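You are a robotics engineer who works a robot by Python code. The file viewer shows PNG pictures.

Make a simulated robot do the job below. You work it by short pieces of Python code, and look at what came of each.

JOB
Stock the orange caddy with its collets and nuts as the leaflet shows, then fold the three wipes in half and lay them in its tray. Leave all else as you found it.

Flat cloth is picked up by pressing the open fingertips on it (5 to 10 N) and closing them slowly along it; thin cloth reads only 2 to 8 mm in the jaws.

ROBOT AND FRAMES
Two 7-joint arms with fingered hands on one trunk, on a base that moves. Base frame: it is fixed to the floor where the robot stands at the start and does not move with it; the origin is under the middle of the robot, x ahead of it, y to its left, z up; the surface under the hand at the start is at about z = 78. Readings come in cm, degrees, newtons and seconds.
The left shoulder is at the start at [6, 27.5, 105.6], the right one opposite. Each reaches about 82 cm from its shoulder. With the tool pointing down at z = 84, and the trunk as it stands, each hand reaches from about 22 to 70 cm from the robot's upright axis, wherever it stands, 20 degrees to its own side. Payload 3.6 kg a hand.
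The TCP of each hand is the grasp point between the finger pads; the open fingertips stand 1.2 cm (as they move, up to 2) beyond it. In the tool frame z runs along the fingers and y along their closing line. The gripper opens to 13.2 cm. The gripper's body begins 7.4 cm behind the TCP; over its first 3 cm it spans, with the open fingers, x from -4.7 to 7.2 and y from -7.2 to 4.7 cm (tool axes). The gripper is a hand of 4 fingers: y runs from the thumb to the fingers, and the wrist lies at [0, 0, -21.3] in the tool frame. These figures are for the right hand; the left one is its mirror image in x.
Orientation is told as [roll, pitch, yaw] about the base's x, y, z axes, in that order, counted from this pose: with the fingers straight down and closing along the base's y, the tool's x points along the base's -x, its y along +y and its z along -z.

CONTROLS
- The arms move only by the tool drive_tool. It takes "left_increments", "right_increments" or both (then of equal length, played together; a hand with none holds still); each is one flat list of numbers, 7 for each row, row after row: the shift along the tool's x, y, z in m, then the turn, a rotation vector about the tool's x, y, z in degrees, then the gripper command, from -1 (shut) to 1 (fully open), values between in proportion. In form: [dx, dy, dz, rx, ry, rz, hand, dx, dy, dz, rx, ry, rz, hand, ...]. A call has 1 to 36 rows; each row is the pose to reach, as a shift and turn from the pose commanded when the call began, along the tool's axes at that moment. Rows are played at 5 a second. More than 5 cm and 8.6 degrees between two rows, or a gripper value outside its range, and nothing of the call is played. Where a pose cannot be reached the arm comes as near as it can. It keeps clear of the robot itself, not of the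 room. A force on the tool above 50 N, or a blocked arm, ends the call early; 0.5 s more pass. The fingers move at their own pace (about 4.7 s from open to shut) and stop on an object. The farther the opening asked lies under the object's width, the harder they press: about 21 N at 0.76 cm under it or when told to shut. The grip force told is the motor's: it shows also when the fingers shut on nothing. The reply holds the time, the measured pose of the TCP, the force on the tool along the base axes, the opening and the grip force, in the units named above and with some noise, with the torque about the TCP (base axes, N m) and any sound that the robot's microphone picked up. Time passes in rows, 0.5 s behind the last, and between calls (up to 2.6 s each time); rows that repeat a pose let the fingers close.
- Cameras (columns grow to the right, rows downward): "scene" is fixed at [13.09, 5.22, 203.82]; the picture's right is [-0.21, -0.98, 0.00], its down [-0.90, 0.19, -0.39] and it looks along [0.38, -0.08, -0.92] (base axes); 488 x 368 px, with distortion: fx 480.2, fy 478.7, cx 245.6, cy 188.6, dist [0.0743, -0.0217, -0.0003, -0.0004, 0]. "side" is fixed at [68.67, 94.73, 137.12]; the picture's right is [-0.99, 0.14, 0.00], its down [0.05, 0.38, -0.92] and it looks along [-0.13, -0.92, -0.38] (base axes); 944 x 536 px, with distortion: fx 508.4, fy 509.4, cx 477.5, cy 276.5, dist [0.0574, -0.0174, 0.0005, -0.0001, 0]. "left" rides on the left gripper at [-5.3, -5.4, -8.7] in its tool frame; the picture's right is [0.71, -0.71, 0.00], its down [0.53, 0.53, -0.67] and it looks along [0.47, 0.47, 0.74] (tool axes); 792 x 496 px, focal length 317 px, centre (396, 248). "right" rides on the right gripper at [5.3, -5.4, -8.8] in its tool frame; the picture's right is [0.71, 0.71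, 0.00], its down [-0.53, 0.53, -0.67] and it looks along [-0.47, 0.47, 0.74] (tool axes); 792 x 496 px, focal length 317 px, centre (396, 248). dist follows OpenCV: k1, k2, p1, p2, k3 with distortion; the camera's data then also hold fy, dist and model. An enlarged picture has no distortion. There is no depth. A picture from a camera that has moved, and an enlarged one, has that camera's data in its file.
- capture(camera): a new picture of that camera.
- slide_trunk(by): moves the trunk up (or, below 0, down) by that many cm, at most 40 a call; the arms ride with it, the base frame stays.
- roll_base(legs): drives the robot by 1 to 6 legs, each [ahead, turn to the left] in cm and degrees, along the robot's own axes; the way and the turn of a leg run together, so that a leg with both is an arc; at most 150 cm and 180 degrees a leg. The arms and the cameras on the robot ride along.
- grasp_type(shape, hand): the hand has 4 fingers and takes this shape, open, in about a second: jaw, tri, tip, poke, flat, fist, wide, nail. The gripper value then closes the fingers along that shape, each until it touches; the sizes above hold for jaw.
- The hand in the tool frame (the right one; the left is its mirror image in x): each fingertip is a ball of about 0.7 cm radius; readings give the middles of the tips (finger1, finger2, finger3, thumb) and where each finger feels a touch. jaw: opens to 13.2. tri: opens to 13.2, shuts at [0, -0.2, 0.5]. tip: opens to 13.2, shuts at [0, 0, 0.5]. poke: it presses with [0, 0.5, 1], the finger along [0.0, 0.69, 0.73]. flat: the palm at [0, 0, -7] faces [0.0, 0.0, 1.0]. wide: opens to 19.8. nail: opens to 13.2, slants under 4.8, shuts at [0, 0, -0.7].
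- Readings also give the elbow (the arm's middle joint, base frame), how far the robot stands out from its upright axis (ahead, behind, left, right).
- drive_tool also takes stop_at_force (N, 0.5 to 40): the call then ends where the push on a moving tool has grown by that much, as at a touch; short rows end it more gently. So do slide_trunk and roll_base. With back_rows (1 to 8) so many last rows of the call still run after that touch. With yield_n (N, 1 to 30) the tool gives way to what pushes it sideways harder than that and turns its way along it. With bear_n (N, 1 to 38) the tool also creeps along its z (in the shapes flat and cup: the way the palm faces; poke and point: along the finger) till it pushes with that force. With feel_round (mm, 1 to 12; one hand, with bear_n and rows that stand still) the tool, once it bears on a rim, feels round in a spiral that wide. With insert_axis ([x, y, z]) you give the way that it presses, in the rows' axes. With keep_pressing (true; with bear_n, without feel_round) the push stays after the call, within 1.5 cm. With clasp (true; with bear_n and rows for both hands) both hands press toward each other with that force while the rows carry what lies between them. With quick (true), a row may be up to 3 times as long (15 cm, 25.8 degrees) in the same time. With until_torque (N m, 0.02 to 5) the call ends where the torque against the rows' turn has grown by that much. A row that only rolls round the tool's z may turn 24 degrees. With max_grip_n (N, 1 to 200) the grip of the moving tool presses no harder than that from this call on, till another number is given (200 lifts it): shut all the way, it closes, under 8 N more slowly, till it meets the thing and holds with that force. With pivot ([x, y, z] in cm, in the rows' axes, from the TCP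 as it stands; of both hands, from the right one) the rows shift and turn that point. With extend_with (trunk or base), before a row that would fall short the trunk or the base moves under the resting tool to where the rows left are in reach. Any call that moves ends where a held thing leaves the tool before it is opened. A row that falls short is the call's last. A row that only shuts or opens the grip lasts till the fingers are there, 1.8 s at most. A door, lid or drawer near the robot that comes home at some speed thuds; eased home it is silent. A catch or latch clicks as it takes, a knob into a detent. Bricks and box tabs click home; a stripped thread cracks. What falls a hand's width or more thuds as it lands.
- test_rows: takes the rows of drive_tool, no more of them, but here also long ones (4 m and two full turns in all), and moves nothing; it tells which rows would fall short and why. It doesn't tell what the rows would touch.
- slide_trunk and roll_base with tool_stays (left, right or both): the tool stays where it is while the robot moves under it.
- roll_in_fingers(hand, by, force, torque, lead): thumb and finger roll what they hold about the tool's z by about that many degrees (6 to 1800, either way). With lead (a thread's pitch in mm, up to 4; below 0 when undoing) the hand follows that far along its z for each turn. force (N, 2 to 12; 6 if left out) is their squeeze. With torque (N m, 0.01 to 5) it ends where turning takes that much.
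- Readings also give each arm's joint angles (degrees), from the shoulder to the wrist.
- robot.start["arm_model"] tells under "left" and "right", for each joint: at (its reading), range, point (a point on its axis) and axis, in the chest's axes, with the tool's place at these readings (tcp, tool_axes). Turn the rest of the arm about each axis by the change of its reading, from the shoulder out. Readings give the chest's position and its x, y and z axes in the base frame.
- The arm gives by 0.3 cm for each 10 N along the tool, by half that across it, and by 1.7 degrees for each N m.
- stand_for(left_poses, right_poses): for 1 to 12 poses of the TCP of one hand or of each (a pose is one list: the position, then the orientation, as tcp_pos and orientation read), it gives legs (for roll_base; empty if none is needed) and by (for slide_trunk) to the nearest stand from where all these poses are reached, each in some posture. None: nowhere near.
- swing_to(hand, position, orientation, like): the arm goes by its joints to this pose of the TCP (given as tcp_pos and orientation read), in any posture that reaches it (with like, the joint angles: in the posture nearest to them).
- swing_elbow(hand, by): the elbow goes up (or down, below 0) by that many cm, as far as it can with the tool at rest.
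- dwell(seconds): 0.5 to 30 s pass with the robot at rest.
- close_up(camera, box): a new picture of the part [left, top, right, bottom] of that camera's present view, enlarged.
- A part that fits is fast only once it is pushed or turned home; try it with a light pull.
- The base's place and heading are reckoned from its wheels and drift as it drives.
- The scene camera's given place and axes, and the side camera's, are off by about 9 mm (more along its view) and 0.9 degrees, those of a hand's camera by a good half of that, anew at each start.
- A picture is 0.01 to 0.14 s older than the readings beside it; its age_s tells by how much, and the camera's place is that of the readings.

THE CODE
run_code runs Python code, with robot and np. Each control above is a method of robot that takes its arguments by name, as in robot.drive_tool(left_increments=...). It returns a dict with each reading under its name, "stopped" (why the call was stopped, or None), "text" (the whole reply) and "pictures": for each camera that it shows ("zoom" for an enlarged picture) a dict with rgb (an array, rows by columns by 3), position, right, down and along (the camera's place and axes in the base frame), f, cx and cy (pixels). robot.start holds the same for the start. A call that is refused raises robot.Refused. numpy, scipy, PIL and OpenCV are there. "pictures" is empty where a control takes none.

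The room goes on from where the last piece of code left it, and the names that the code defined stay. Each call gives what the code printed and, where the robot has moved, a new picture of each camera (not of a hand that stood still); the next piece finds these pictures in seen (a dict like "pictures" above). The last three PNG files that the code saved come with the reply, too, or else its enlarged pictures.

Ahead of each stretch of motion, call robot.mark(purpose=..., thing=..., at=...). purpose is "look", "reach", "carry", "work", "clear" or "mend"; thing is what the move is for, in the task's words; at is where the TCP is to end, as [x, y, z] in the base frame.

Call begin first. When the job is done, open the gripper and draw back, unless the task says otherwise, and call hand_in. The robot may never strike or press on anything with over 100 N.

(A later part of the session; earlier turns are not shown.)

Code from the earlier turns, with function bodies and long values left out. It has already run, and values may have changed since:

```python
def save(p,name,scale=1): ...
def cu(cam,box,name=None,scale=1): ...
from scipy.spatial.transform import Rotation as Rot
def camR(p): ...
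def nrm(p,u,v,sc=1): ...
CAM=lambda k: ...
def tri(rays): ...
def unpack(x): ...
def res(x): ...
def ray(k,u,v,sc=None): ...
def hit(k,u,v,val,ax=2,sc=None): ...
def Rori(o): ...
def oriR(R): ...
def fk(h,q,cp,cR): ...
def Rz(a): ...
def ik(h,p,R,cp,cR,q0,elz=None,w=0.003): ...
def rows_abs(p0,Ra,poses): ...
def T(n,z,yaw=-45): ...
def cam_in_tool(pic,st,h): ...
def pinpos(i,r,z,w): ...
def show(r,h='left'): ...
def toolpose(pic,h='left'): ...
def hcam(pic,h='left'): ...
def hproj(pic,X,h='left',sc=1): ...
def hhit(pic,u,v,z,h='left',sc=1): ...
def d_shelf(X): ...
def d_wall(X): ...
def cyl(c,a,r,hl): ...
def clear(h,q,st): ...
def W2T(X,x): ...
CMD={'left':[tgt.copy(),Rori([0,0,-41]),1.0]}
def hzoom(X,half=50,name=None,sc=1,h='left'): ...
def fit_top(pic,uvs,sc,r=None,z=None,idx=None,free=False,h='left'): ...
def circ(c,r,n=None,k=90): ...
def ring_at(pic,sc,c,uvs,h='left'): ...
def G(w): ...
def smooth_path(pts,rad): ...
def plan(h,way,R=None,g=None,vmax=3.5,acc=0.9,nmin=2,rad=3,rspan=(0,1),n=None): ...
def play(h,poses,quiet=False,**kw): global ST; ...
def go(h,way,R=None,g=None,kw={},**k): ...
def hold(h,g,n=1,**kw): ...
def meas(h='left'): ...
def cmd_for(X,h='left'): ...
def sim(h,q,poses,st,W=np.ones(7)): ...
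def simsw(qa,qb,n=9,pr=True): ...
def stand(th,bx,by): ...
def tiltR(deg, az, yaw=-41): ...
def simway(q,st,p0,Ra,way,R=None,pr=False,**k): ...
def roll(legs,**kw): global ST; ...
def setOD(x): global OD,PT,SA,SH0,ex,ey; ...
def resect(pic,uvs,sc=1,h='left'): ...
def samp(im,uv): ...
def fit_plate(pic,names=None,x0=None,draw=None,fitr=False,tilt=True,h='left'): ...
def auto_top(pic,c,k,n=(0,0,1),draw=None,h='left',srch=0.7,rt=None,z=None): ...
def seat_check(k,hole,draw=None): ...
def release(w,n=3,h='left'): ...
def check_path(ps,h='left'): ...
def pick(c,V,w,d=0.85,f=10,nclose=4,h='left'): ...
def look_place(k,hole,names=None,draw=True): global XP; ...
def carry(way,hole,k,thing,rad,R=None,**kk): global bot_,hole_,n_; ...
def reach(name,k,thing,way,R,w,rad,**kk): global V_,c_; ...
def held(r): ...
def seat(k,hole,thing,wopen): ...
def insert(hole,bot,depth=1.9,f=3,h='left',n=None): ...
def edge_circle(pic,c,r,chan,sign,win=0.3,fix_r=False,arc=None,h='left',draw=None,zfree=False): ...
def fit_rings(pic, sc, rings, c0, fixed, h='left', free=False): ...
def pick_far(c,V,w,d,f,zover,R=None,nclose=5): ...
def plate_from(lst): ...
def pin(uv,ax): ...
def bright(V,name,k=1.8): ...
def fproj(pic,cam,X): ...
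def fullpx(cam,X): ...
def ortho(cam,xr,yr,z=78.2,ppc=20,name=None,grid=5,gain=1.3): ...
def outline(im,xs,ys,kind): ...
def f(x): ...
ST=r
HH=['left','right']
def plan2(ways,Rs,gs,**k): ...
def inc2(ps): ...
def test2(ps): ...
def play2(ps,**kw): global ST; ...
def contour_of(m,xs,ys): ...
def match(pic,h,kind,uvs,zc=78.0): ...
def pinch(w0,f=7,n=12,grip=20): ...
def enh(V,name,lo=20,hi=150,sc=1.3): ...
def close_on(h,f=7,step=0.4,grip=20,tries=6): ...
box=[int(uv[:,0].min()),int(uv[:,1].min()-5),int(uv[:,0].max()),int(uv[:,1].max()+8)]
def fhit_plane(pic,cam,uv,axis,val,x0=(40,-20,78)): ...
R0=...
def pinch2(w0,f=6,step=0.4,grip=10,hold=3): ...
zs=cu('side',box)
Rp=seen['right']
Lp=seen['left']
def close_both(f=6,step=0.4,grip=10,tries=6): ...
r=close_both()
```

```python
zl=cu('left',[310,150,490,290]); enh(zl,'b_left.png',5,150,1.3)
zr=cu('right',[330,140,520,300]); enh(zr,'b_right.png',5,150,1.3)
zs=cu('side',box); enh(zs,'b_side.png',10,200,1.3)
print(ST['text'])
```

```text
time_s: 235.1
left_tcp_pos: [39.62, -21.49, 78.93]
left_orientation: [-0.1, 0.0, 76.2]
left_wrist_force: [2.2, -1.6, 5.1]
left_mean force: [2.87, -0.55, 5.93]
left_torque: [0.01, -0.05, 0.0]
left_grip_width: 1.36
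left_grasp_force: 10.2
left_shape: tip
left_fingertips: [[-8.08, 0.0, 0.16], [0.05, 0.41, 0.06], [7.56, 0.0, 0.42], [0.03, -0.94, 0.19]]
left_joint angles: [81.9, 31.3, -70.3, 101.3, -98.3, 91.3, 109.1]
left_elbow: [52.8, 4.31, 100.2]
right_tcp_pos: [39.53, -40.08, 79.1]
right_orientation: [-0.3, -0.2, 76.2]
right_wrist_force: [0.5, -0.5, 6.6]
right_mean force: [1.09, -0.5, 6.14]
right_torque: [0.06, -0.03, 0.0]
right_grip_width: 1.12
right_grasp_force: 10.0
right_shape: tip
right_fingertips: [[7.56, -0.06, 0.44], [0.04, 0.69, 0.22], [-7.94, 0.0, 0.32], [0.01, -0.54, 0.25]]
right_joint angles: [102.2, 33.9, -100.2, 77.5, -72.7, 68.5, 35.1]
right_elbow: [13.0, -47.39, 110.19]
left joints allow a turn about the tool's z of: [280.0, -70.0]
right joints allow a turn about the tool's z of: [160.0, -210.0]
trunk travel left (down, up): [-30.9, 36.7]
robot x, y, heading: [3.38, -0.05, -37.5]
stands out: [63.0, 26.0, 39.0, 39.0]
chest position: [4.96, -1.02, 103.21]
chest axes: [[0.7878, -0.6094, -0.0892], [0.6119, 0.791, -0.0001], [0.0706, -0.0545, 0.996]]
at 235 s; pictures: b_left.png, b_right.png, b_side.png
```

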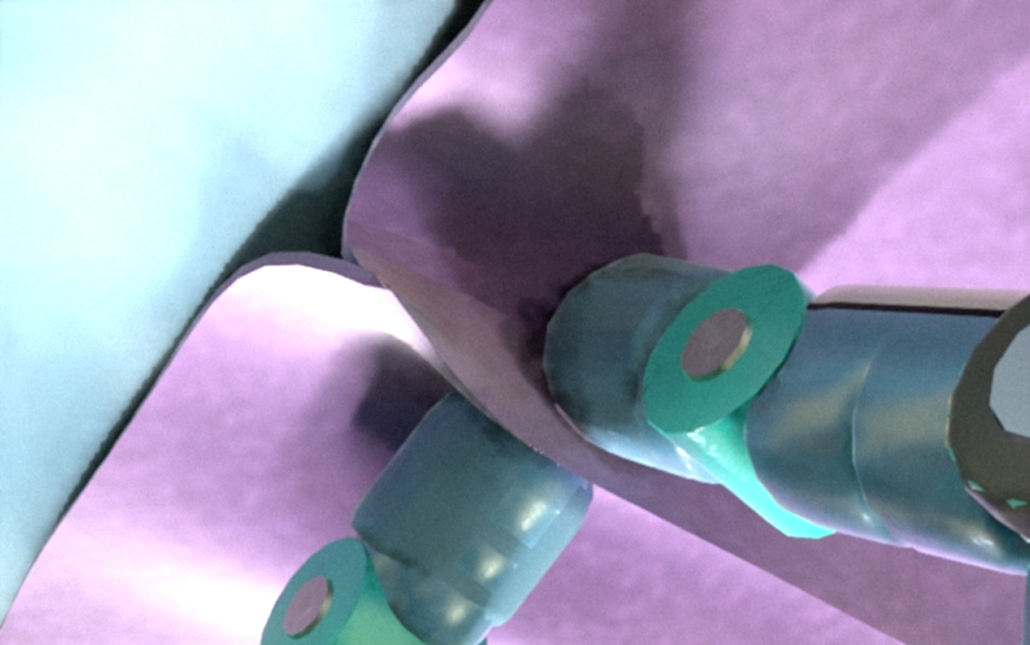

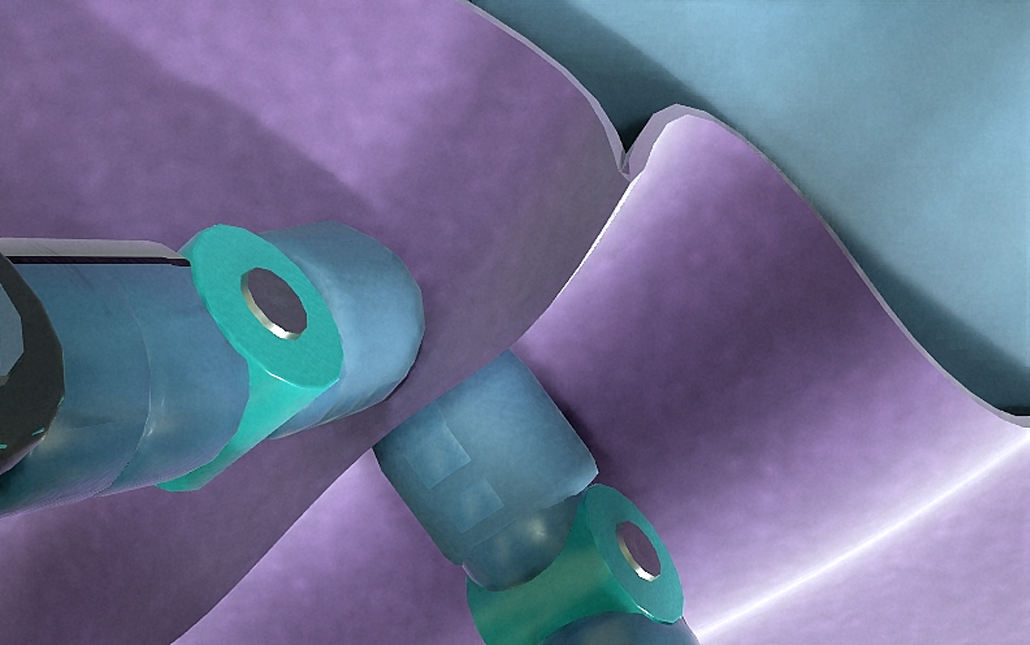

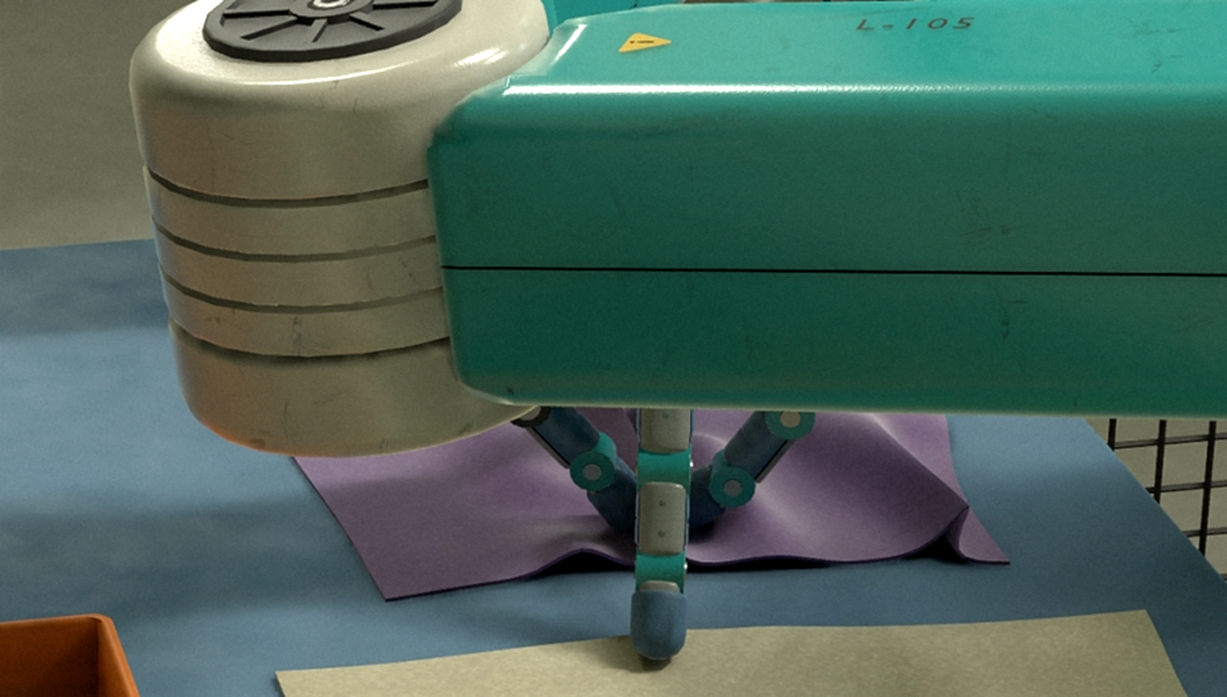

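```python
robot.mark(purpose='work',thing='purple wipe',at=[39.6,-21.5,84.0])
dz=[0.3,0.7,1.2,1.9,2.7,3.5,4.3,4.8,5.0]
ps={h:[(CMD[h][0]+[0,0,d],CMD[h][1],-1) for d in dz] for h in HH}
r=play2(ps,max_grip_n=12)
for h in HH: print(r[h+'_fingertips'])
```

```text
left {'tcp_pos': [39.5, -21.52, 83.69], 'orientation': [0.2, -0.1, 76.2], 'wrist_force': [0.0, 0.1, 0.1], 'grip_width': 1.22, 'grasp_force': 12.4, 'joint angles': [86.0, 32.4, -66.7, 101.9, -93.0, 95.1, 109.8], 'elbow': [52.89, 4.01, 102.8], 'touch': None}
right {'tcp_pos': [39.37, -40.07, 83.82], 'orientation': [-0.1, -0.1, 76.3], 'wrist_force': [-0.1, -0.4, 0.4], 'grip_width': 0.89, 'grasp_force': 12.1, 'joint angles': [106.0, 36.3, -98.0, 78.7, -70.0, 73.0, 34.7], 'elbow': [12.21, -47.51, 112.7], 'touch': None}
t 237.3 stopped None []
[[-7.97, -0.04, 0.29], [0.05, 0.41, 0.06], [7.56, 0.0, 0.42], [-0.01, -0.92, 0.22]]
[[7.45, -0.12, 0.42], [0.06, 0.71, 0.31], [-7.94, 0.0, 0.32], [0.01, -0.62, 0.31]]
at 237 s; pictures: scene, right, left, side
```

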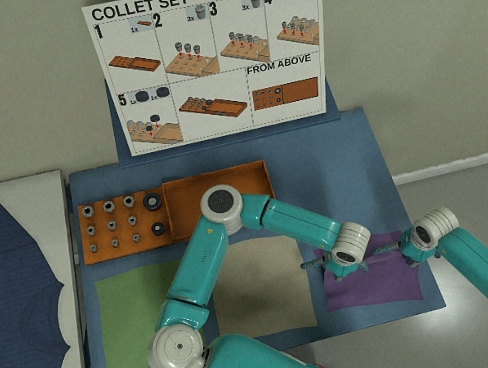

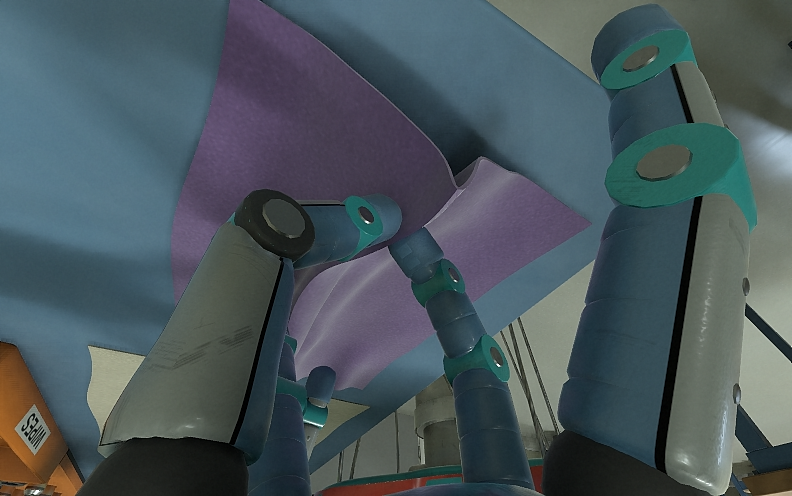

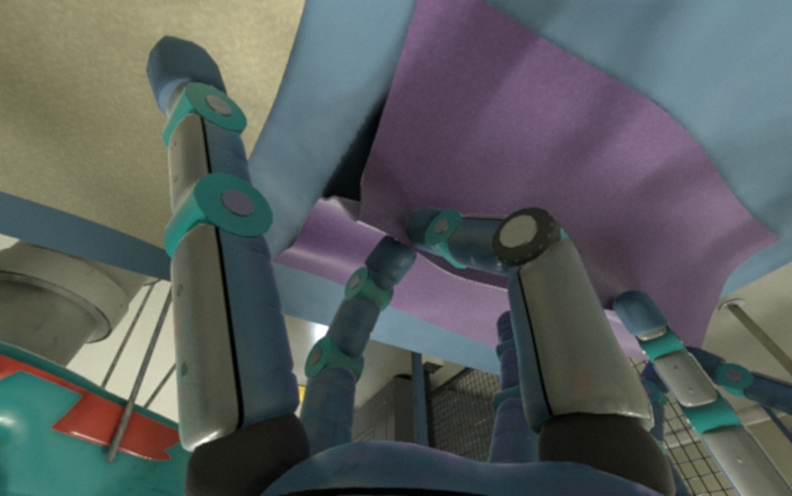

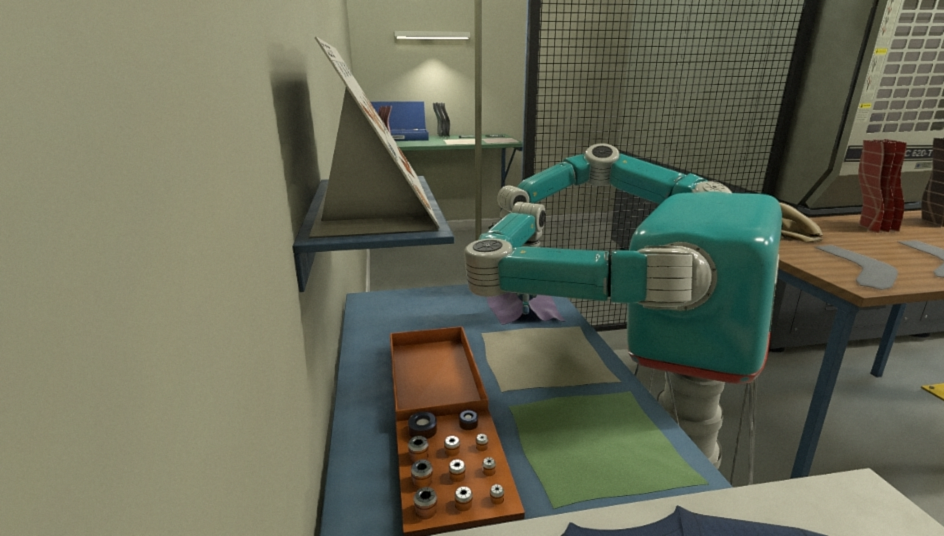

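```python
ways={h:[CMD[h][0]+[0,0,11.0],CMD[h][0]+[0,19,11.0]] for h in HH}
Rs={h:Rori([0,0,80]) for h in HH}
ps=plan2(ways,Rs,{h:-1 for h in HH},vmax=1.6,acc=0.35,rad=2.5)
print(test2(ps))
```

```text
  predicted: shelf 1.7 wall 39.5 q2max 67.0 q4min 99.0 end [ 90.  67. -53. 136. -67.  98. 207.] [ 56.  21. 111.] rows 23
  predicted: shelf 18.8 wall 40.7 q2max 38.0 q4min 75.0 end [116.  22. -81.  81. -67.  87. -33.] [ 17. -39. 117.] rows 23
['every row is in reach']
True
at 237 s; pictures: scene, side
```

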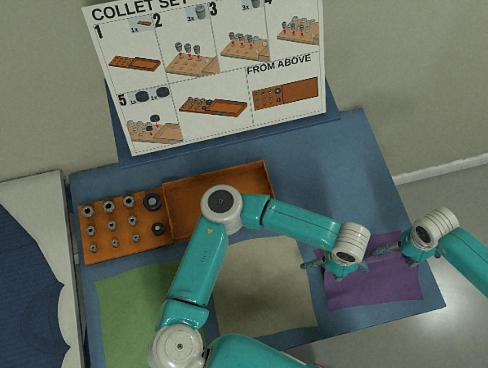

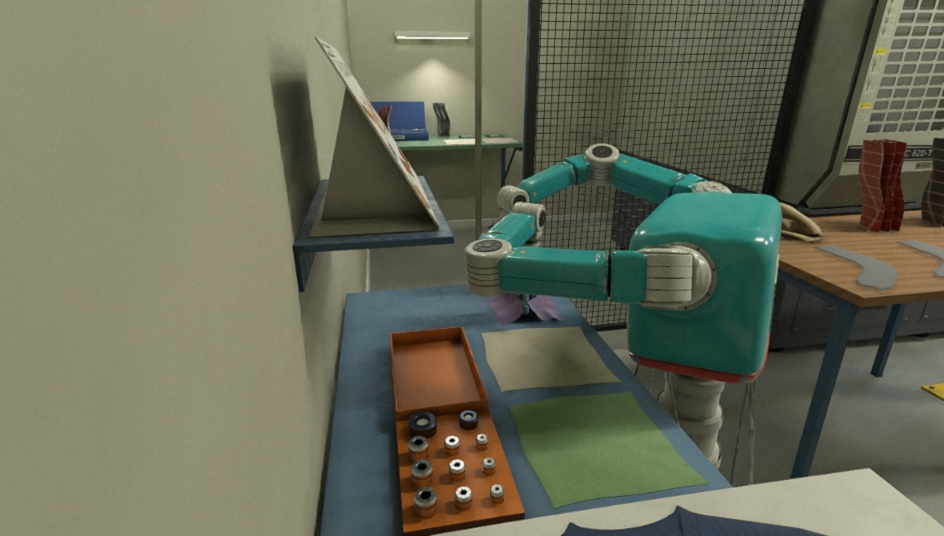

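```python
ways={h:[CMD[h][0]+[0,0,11.0],CMD[h][0]+[-1,7,11.0]] for h in HH}
ps=plan2(ways,Rs,{h:-1 for h in HH},vmax=1.4,acc=0.35,rad=2.0)
ok=test2(ps)
if ok and check_path(ps['left'],'left')[0]>3:
    robot.mark(purpose='carry',thing='purple wipe',at=[float(v) for v in ps['left'][-1][0]])
    r=play2(ps)
    uv=fullpx('side',np.array([[28,-12,78],[50,-12,78],[28,-12,98],[50,-36,98]]))
    box2=[int(uv[:,0].min()),int(uv[:,1].min()-5),int(uv[:,0].max()),int(uv[:,1].max()+8)]
    zs=cu('side',box2); enh(zs,'b_side.png',10,200,1.3)
```

```text
predicted: shelf 3.5 wall 40.7 q2max 45.0 q4min 99.0 end [ 95.  45. -59. 115. -76. 101. 207.] [ 55.   9. 110.] rows 20
  predicted: shelf 23.1 wall 42.6 q2max 38.0 q4min 75.0 end [112.  36. -83.  82. -68.  88. -46.] [ 12. -46. 116.] rows 20
['every row is in reach']
  predicted: shelf 3.5 wall 40.7 q2max 45.0 q4min 99.0 end [ 95.  45. -59. 115. -76. 101. 207.] [ 55.   9. 110.] rows 20
left {'tcp_pos': [38.52, -14.51, 94.72], 'orientation': [-0.8, -0.4, 167.2], 'wrist_force': [-0.4, -2.7, 0.1], 'grip_width': 1.22, 'grasp_force': 12.4, 'joint angles': [153.3, 39.0, -131.1, 114.3, -31.0, 51.1, 171.3], 'elbow': [38.81, 8.99, 132.71], 'touch': None}
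right {'tcp_pos': [38.35, -32.95, 94.89], 'orientation': [-0.8, -0.3, 167.5], 'wrist_force': [0.2, 2.3, 0.7], 'grip_width': 0.85, 'grasp_force': 12.4, 'joint angles': [111.8, 36.0, -83.0, 82.9, -68.3, 87.6, -46.1], 'elbow': [12.31, -45.91, 116.31], 'touch': None}
t 241.9 stopped None []
at 242 s; pictures: scene, right, left, side, b_side.png
```

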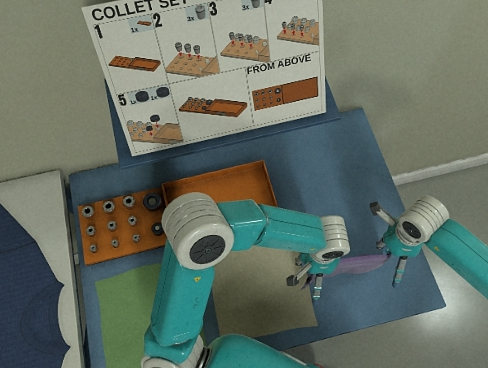

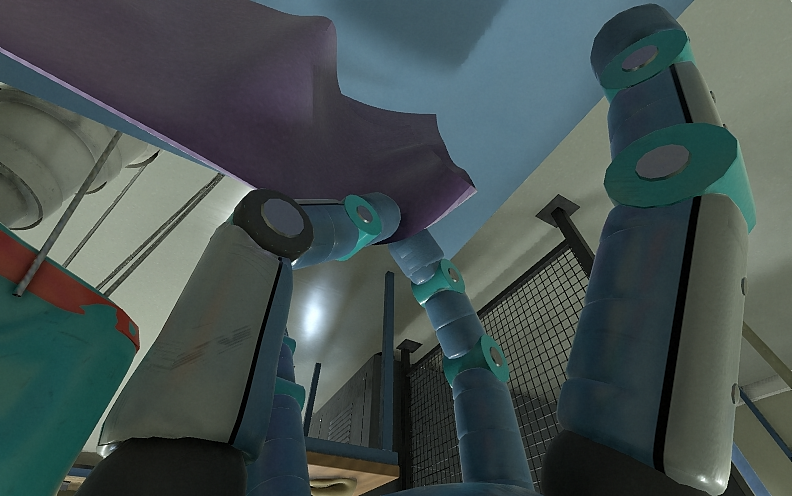

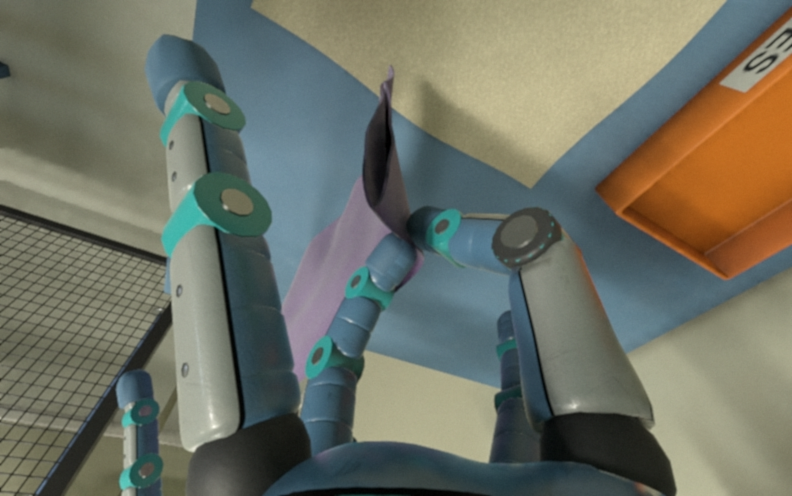

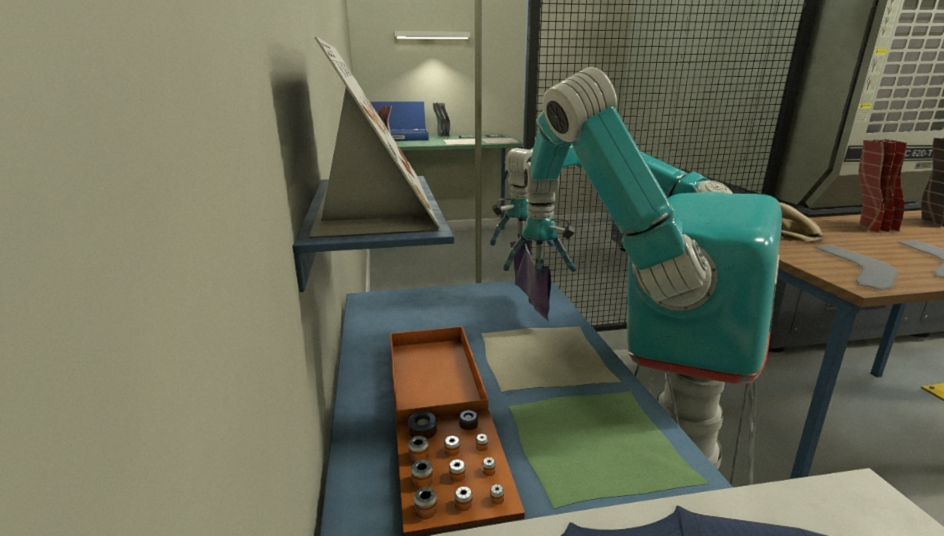

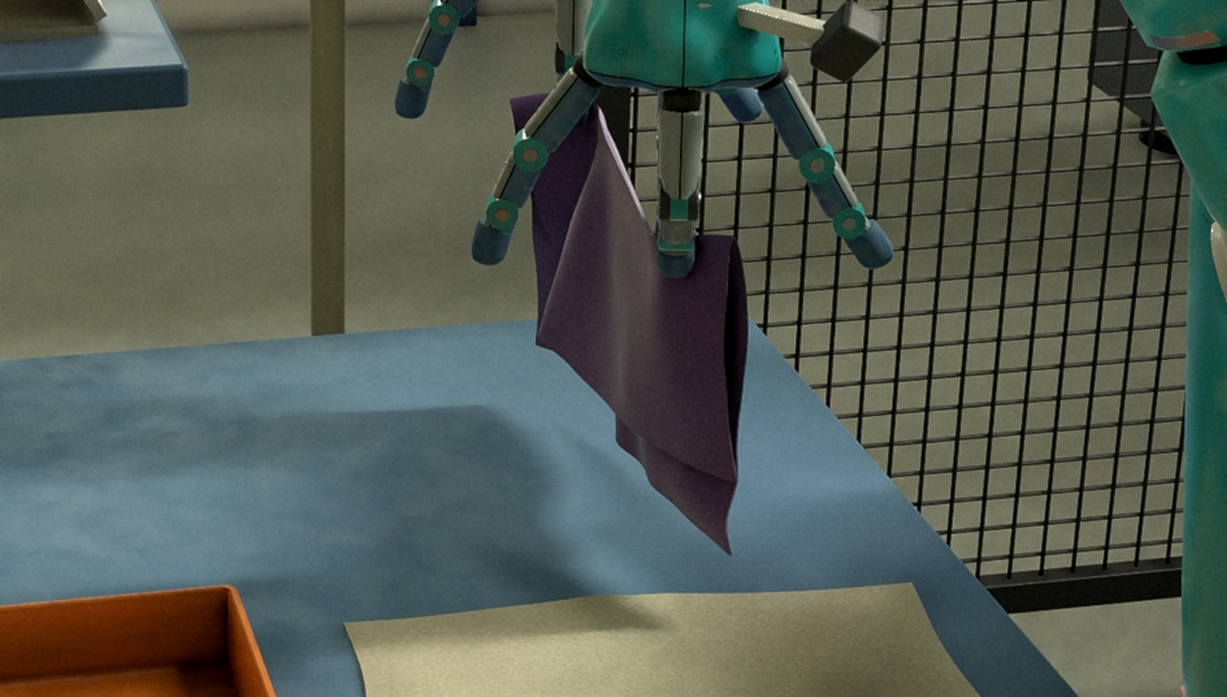

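```python
print(R0)
import types
used=set()
def names(co):
    o=set(co.co_names)
    for c in co.co_consts:
        if isinstance(c,types.CodeType): o|=names(c)
    return o
for k,v in list(globals().items()):
    if isinstance(v,types.FunctionType) and v.__globals__ is globals():
        for n_ in names(v.__code__):
            if n_ in globals() and not callable(globals()[n_]) and not isinstance(globals()[n_],types.ModuleType): used.add((n_,k))
from collections import defaultdict
dd=defaultdict(list)
for a,b in used: dd[a].append(b)
for a in dd: print(a,dd[a])
```

```text
[[-0.05 -1.    0.01]
 [-1.    0.05  0.  ]
 [-0.01 -0.01 -1.  ]]
OD ['setOD', 'resect', 'fit_plate', 'match']
holes ['res']
ex ['setOD', 'd_shelf', 'd_wall']
ST ['play', 'simsw', 'roll', 'meas', 'f', 'close_both', 'close_on', 'play2', 'seat', 'check_path']
CMD ['play2', 'seat', 'reach', 'plan', 'play', 'insert', 'pinch', 'cmd_for', 'roll', 'simway', 'inc2', 'close_both', 'close_on', 'pick_far', 'release', 'pinch2', 'hold', 'pick']
P ['carry', 'fit_plate', 'T', 'setOD', 'resect', 'match']
robot ['hzoom', 'play2', 'look_place', 'roll', 'seat_check', 'carry', 'cu', 'pick_far', 'seat', 'reach', 'play', 'test2']
C ['ray', 'fproj', 'fullpx']
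HH ['test2', 'pinch', 'close_both', 'plan2', 'inc2', 'pinch2', 'play2']
hole_ ['seat', 'carry']
x ['fit_rings', 'ik', 'fit_top', 'match', 'auto_top', 'resect', 'ring_at', 'fhit_plane', 'fit_plate', 'edge_circle']
SC ['ray']
HC ['hcam']
R ['pin', 'step']
th ['T']
LEN ['look_place', 'seat', 'plate_from']
LOG ['play2', 'play', 'roll']
b ['tf']
FILLED ['seat', 'carry']
PT ['carry', 'setOD', 'reach', 'at', 'plate_from']
pic ['pin']
CT ['match']
HR ['fit_plate']
c_ ['contour_of', 'fit_plate', 'match', 'circ', 'fit_top', 'auto_top', 'reach']
cR0 ['stand']
p ['step']
cN ['toolpose']
bot_ ['carry', 'seat']
GC ['pick', 'pick_far']
Z ['ortho', 'ray', 'fullpx']
OB ['res']
RT ['auto_top']
SH0 ['d_wall', 'setOD', 'd_shelf']
ey ['d_shelf', 'setOD']
q ['step']
cams ['res', 'unpack']
n_ ['insert', 'carry']
V_ ['reach']
R0 ['oriR', 'Rori']
SA ['setOD']
AM ['fk', 'ik']
flat ['res']
RIN ['auto_top']
XP ['seat_check']
o ['pin']
VN2 ['plate_from']
st ['step']
cp0 ['stand']
dth ['tf']
C0 ['unpack']
at 242 s; pictures: none, as the robot has not moved
```

```python
R0=np.diag([-1.,1.,-1.])
def Rori(o,_R0=np.diag([-1.,1.,-1.])): return Rot.from_euler('xyz',o,degrees=True).as_matrix()@_R0
def ori_of(R): return Rot.from_matrix(R@np.diag([-1.,1.,-1.])).as_euler('xyz',degrees=True).round(1)
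print([ori_of(CMD[h][1]) for h in HH])
Rs={h:Rori([0,0,82]) for h in HH}
ways={h:[CMD[h][0]+[0,0,0.01]] for h in HH}
ps=plan2(ways,Rs,{h:-1 for h in HH})
print([ori_of(ps[h][-1][1]) for h in HH])
if test2(ps):
    robot.mark(purpose='mend',thing='purple wipe',at=[float(v) for v in ps['left'][-1][0]])
    r=play2(ps)
    zs=cu('side',box2); enh(zs,'b_side.png',10,200,1.3)
```

```text
[array([ -0.6,  -0.3, 167.1]), array([ -0.6,  -0.3, 167.1])]
[array([ 0.,  0., 82.]), array([ 0.,  0., 82.])]
  predicted: shelf 9.9 wall 41.5 q2max 48.0 q4min 114.0 end [ 139.   48. -113.  115.  -50.   62.  102.] [ 46.  11. 128.] rows 19
  predicted: shelf 23.1 wall 42.7 q2max 36.0 q4min 82.0 end [119.  36. -94.  82. -61.  81.  36.] [ 12. -44. 119.] rows 19
['every row is in reach']
left {'tcp_pos': [38.55, -14.47, 94.67], 'orientation': [0.3, -0.4, 82.1], 'wrist_force': [0.1, -0.4, -0.1], 'grip_width': 1.2, 'grasp_force': 11.7, 'joint angles': [138.6, 48.1, -112.2, 115.3, -49.7, 62.2, 102.6], 'elbow': [45.7, 10.81, 128.09], 'touch': None}
right {'tcp_pos': [38.36, -33.1, 94.83], 'orientation': [0.0, -0.1, 82.2], 'wrist_force': [0.1, 0.1, 0.8], 'grip_width': 0.78, 'grasp_force': 11.8, 'joint angles': [118.5, 36.2, -93.2, 83.3, -61.5, 81.2, 36.4], 'elbow': [11.79, -44.6, 119.29], 'touch': None}
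t 248.7 stopped None []
at 249 s; pictures: scene, right, left, side, b_side.png
```

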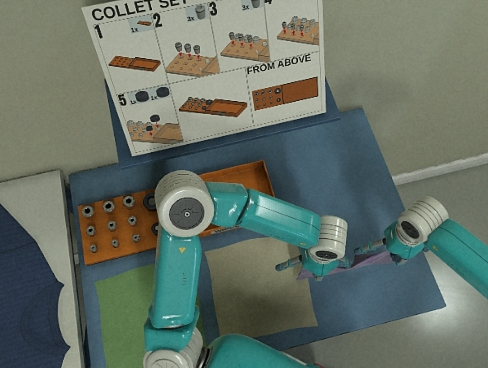

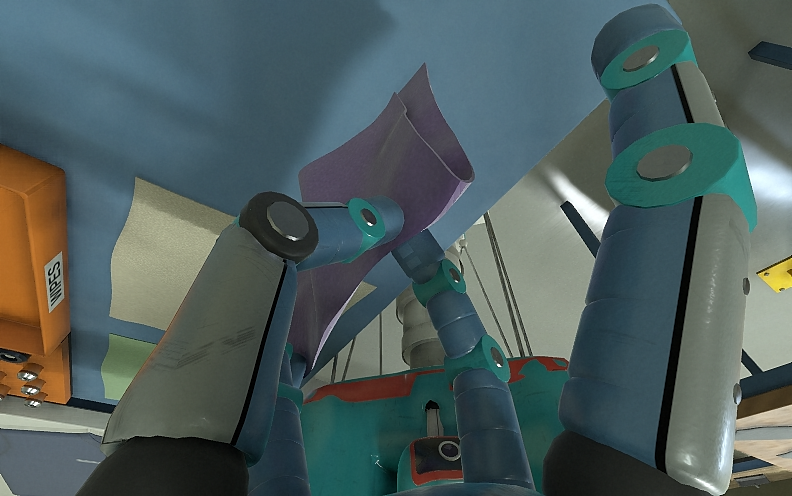

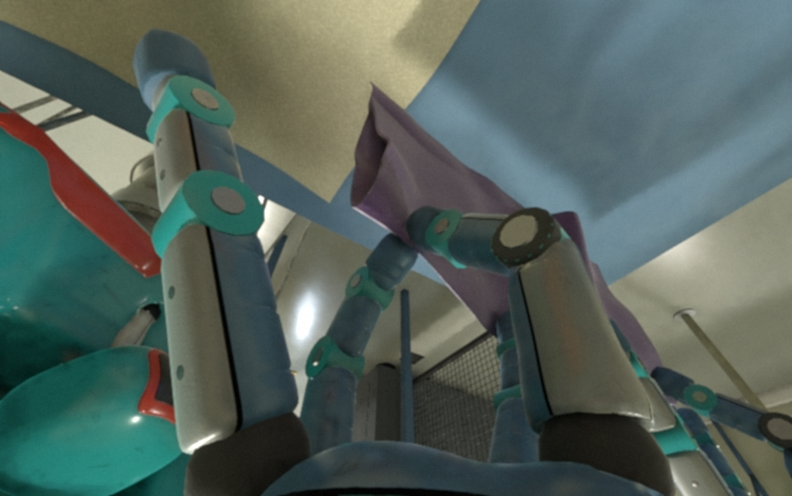

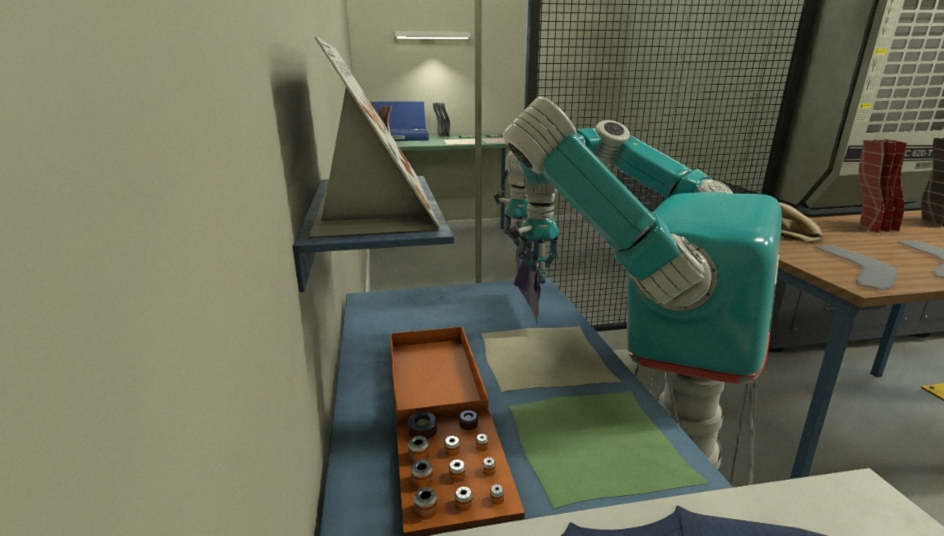

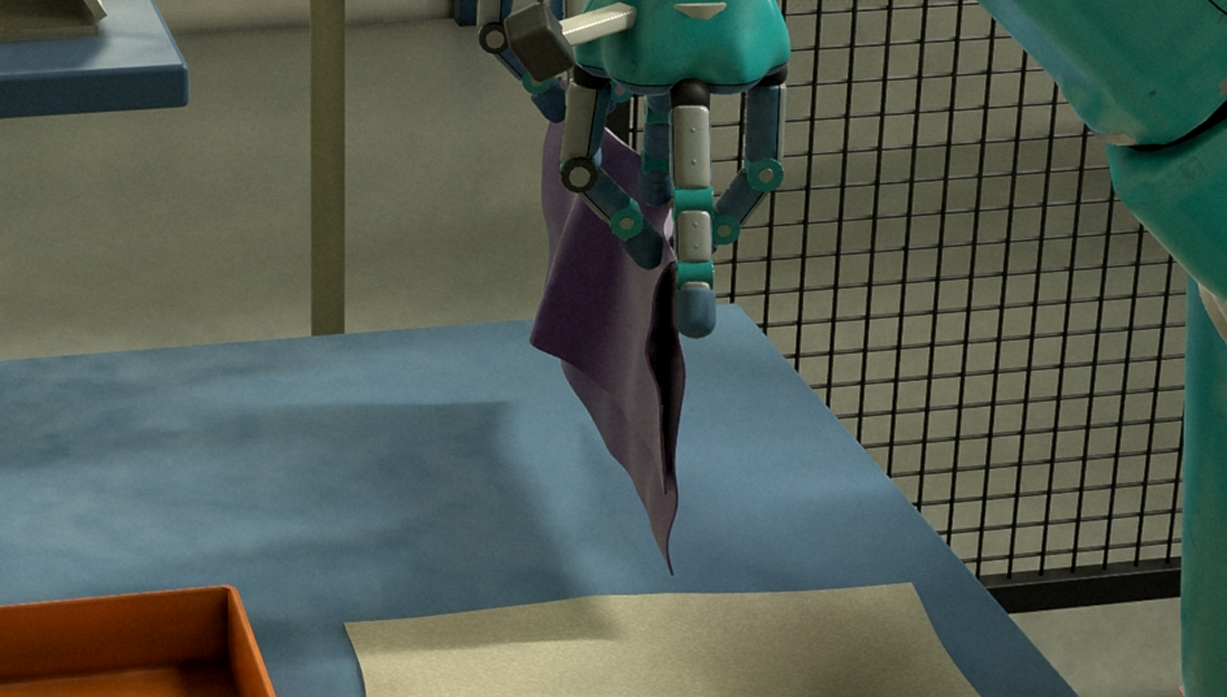

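```python
for nm,uv_ in [('top',(674,263)),('far',(665,492)),('near',(672,574))]:
    print(nm,fhit_plane(zs,'side',np.array(uv_)/1.3,1,-11.9,x0=(38,-12,90)).round(2))
za=cu('right',[280,40,500,260]); enh(za,'b_right.png',10,170,1.3)
zb=cu('left',[320,70,560,260]); enh(zb,'b_left.png',10,170,1.3)
uv=fullpx('side',np.array([[34,-12,79],[44,-12,79],[34,-12,96],[44,-36,96]]))
zc=cu('side',[int(uv[:,0].min()),int(uv[:,1].min()),int(uv[:,0].max()),int(uv[:,1].max())]); enh(zc,'b_side.png',10,130,1.5)
```

```text
top [ 38.42 -11.9   95.02]
far [ 38.35 -11.9   84.84]
near [ 37.88 -11.9   80.99]
at 252 s; pictures: b_right.png, b_left.png, b_side.png
```

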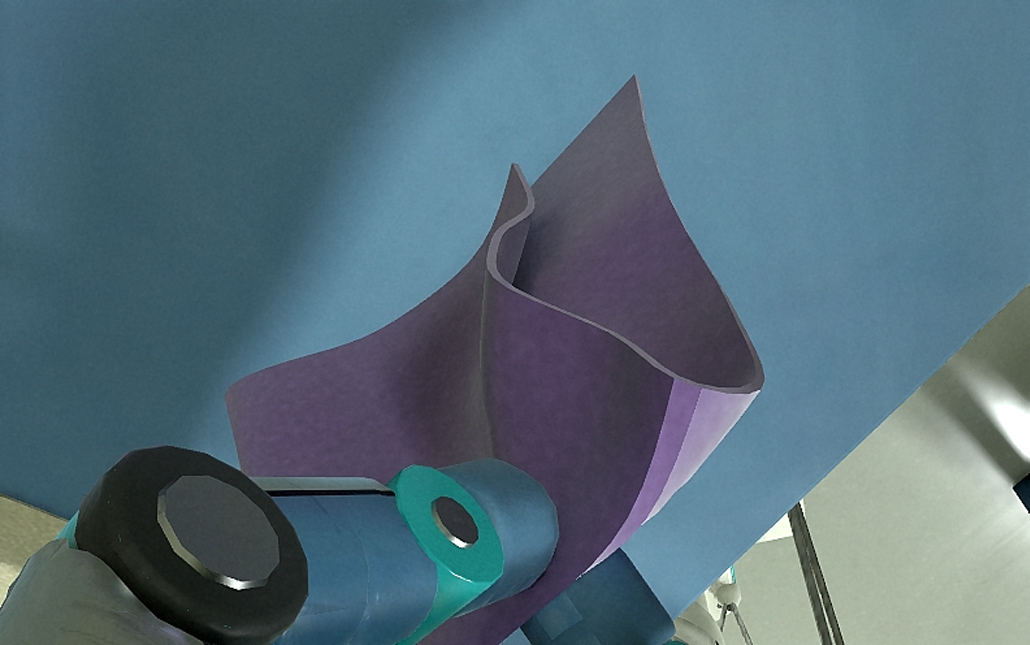

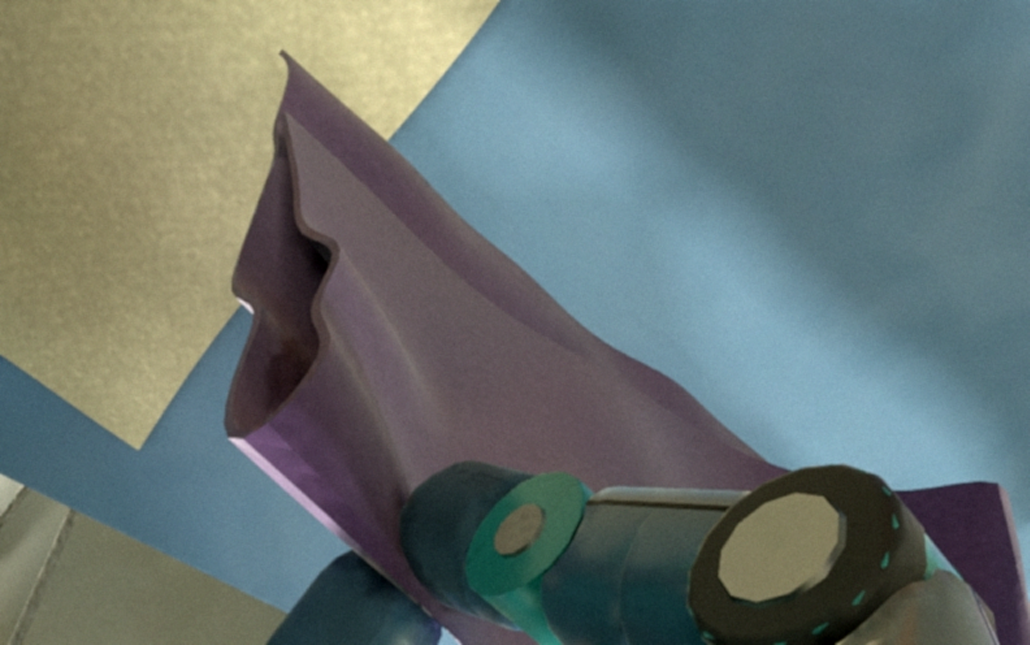

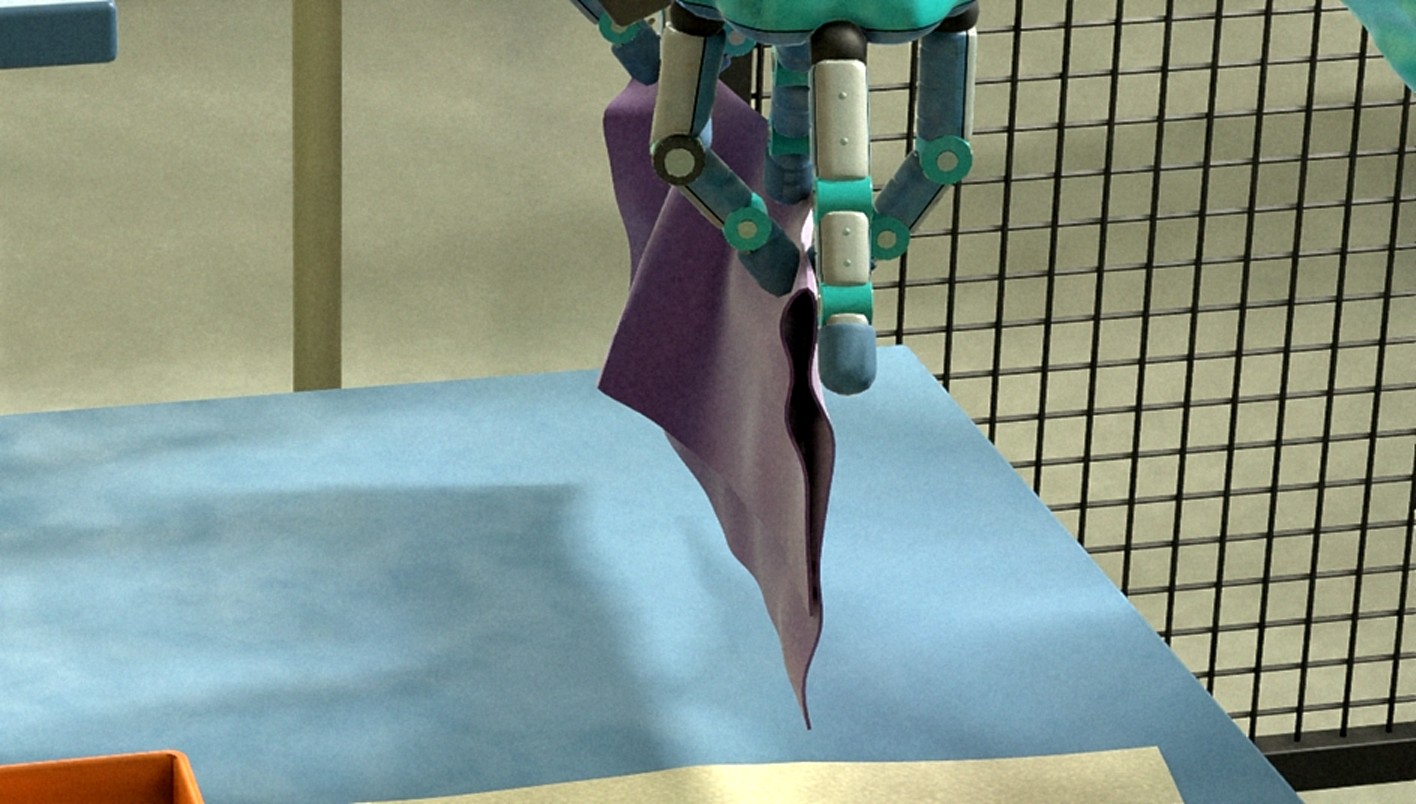

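```python
def lay_path(h,y,zoff):
    return [np.array([46.5,y,92.6+zoff]),np.array([43.5,y,90.6+zoff]),np.array([36.5,y,83.6+zoff]),np.array([32.2,y,80.5+zoff])]
ways={'left':lay_path('left',-21.4,0),'right':lay_path('right',-40.1,0.2)}
a1=plan2({h:[ways[h][0]] for h in HH},{h:CMD[h][1] for h in HH},{h:-1 for h in HH},vmax=1.4,acc=0.35)
keep={h:list(CMD[h]) for h in HH}
for h in HH: CMD[h]=[a1[h][-1][0],a1[h][-1][1],-1]
a2=plan2({h:ways[h][1:] for h in HH},{h:CMD[h][1] for h in HH},{h:-1 for h in HH},vmax=1.1,acc=0.3)
for h in HH: CMD[h]=keep[h]
ps={h:a1[h]+a2[h] for h in HH}
print(len(ps['left'])); ok=test2(ps)
```

```text
33
  predicted: shelf 8.1 wall 34.6 q2max 48.0 q4min 92.0 end [ 129.   21. -117.  106.  -59.   44.  117.] [ 42.  -3. 121.] rows 33
  predicted: shelf 18.7 wall 36.4 q2max 46.0 q4min 44.0 end [ 105.   46. -103.   99.  -75.   65.   38.] [  8. -51. 113.] rows 33
['every row is in reach']
at 255 s; pictures: scene, side
```

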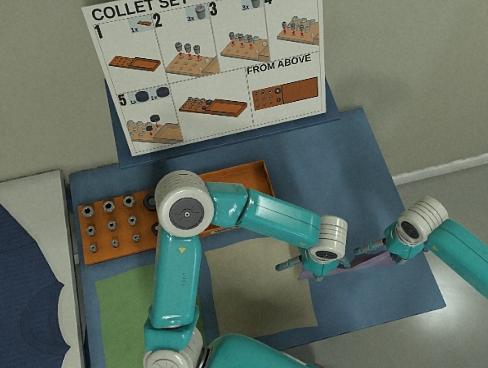

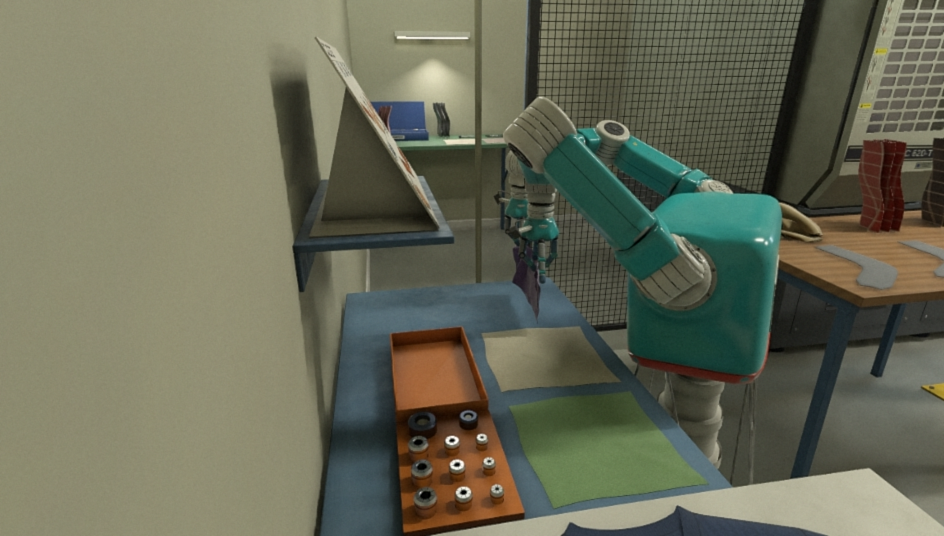

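```python
robot.mark(purpose='mend',thing='purple wipe',at=[32.2,-21.4,80.5])
for h in HH:
    p_,Rr,_=ps[h][-1]; ps[h]=ps[h]+[(p_,Rr,G(3.0))]*3
r=play2(ps)
uv=fullpx('side',np.array([[26,-18,78],[52,-18,78],[26,-45,86],[52,-45,86]]))
box=[int(uv[:,0].min()),int(uv[:,1].min()-5),int(uv[:,0].max()),int(uv[:,1].max()+8)]
zs=cu('side',box); enh(zs,'b_side.png',10,200,1.3)
im,xs,ys=ortho('scene',(20,58),(-50,-10),name='b_top.png')
```

```text
left {'tcp_pos': [32.1, -21.4, 80.2], 'orientation': [0.1, -0.4, 82.0], 'wrist_force': [0.0, 0.0, 0.0], 'grip_width': 2.91, 'grasp_force': 0.0, 'joint angles': [128.6, 21.2, -116.5, 106.4, -59.1, 44.5, 117.1], 'elbow': [42.2, -2.79, 121.31], 'touch': None}
right {'tcp_pos': [32.11, -40.06, 80.39], 'orientation': [-0.1, -0.2, 82.2], 'wrist_force': [0.1, -0.2, 0.4], 'grip_width': 3.25, 'grasp_force': 0.0, 'joint angles': [105.6, 46.6, -103.0, 99.2, -75.4, 64.8, 37.6], 'elbow': [7.7, -50.78, 113.3], 'touch': None}
t 263.3 stopped None []
at 263 s; pictures: scene, right, left, side, b_side.png, b_top.png
```

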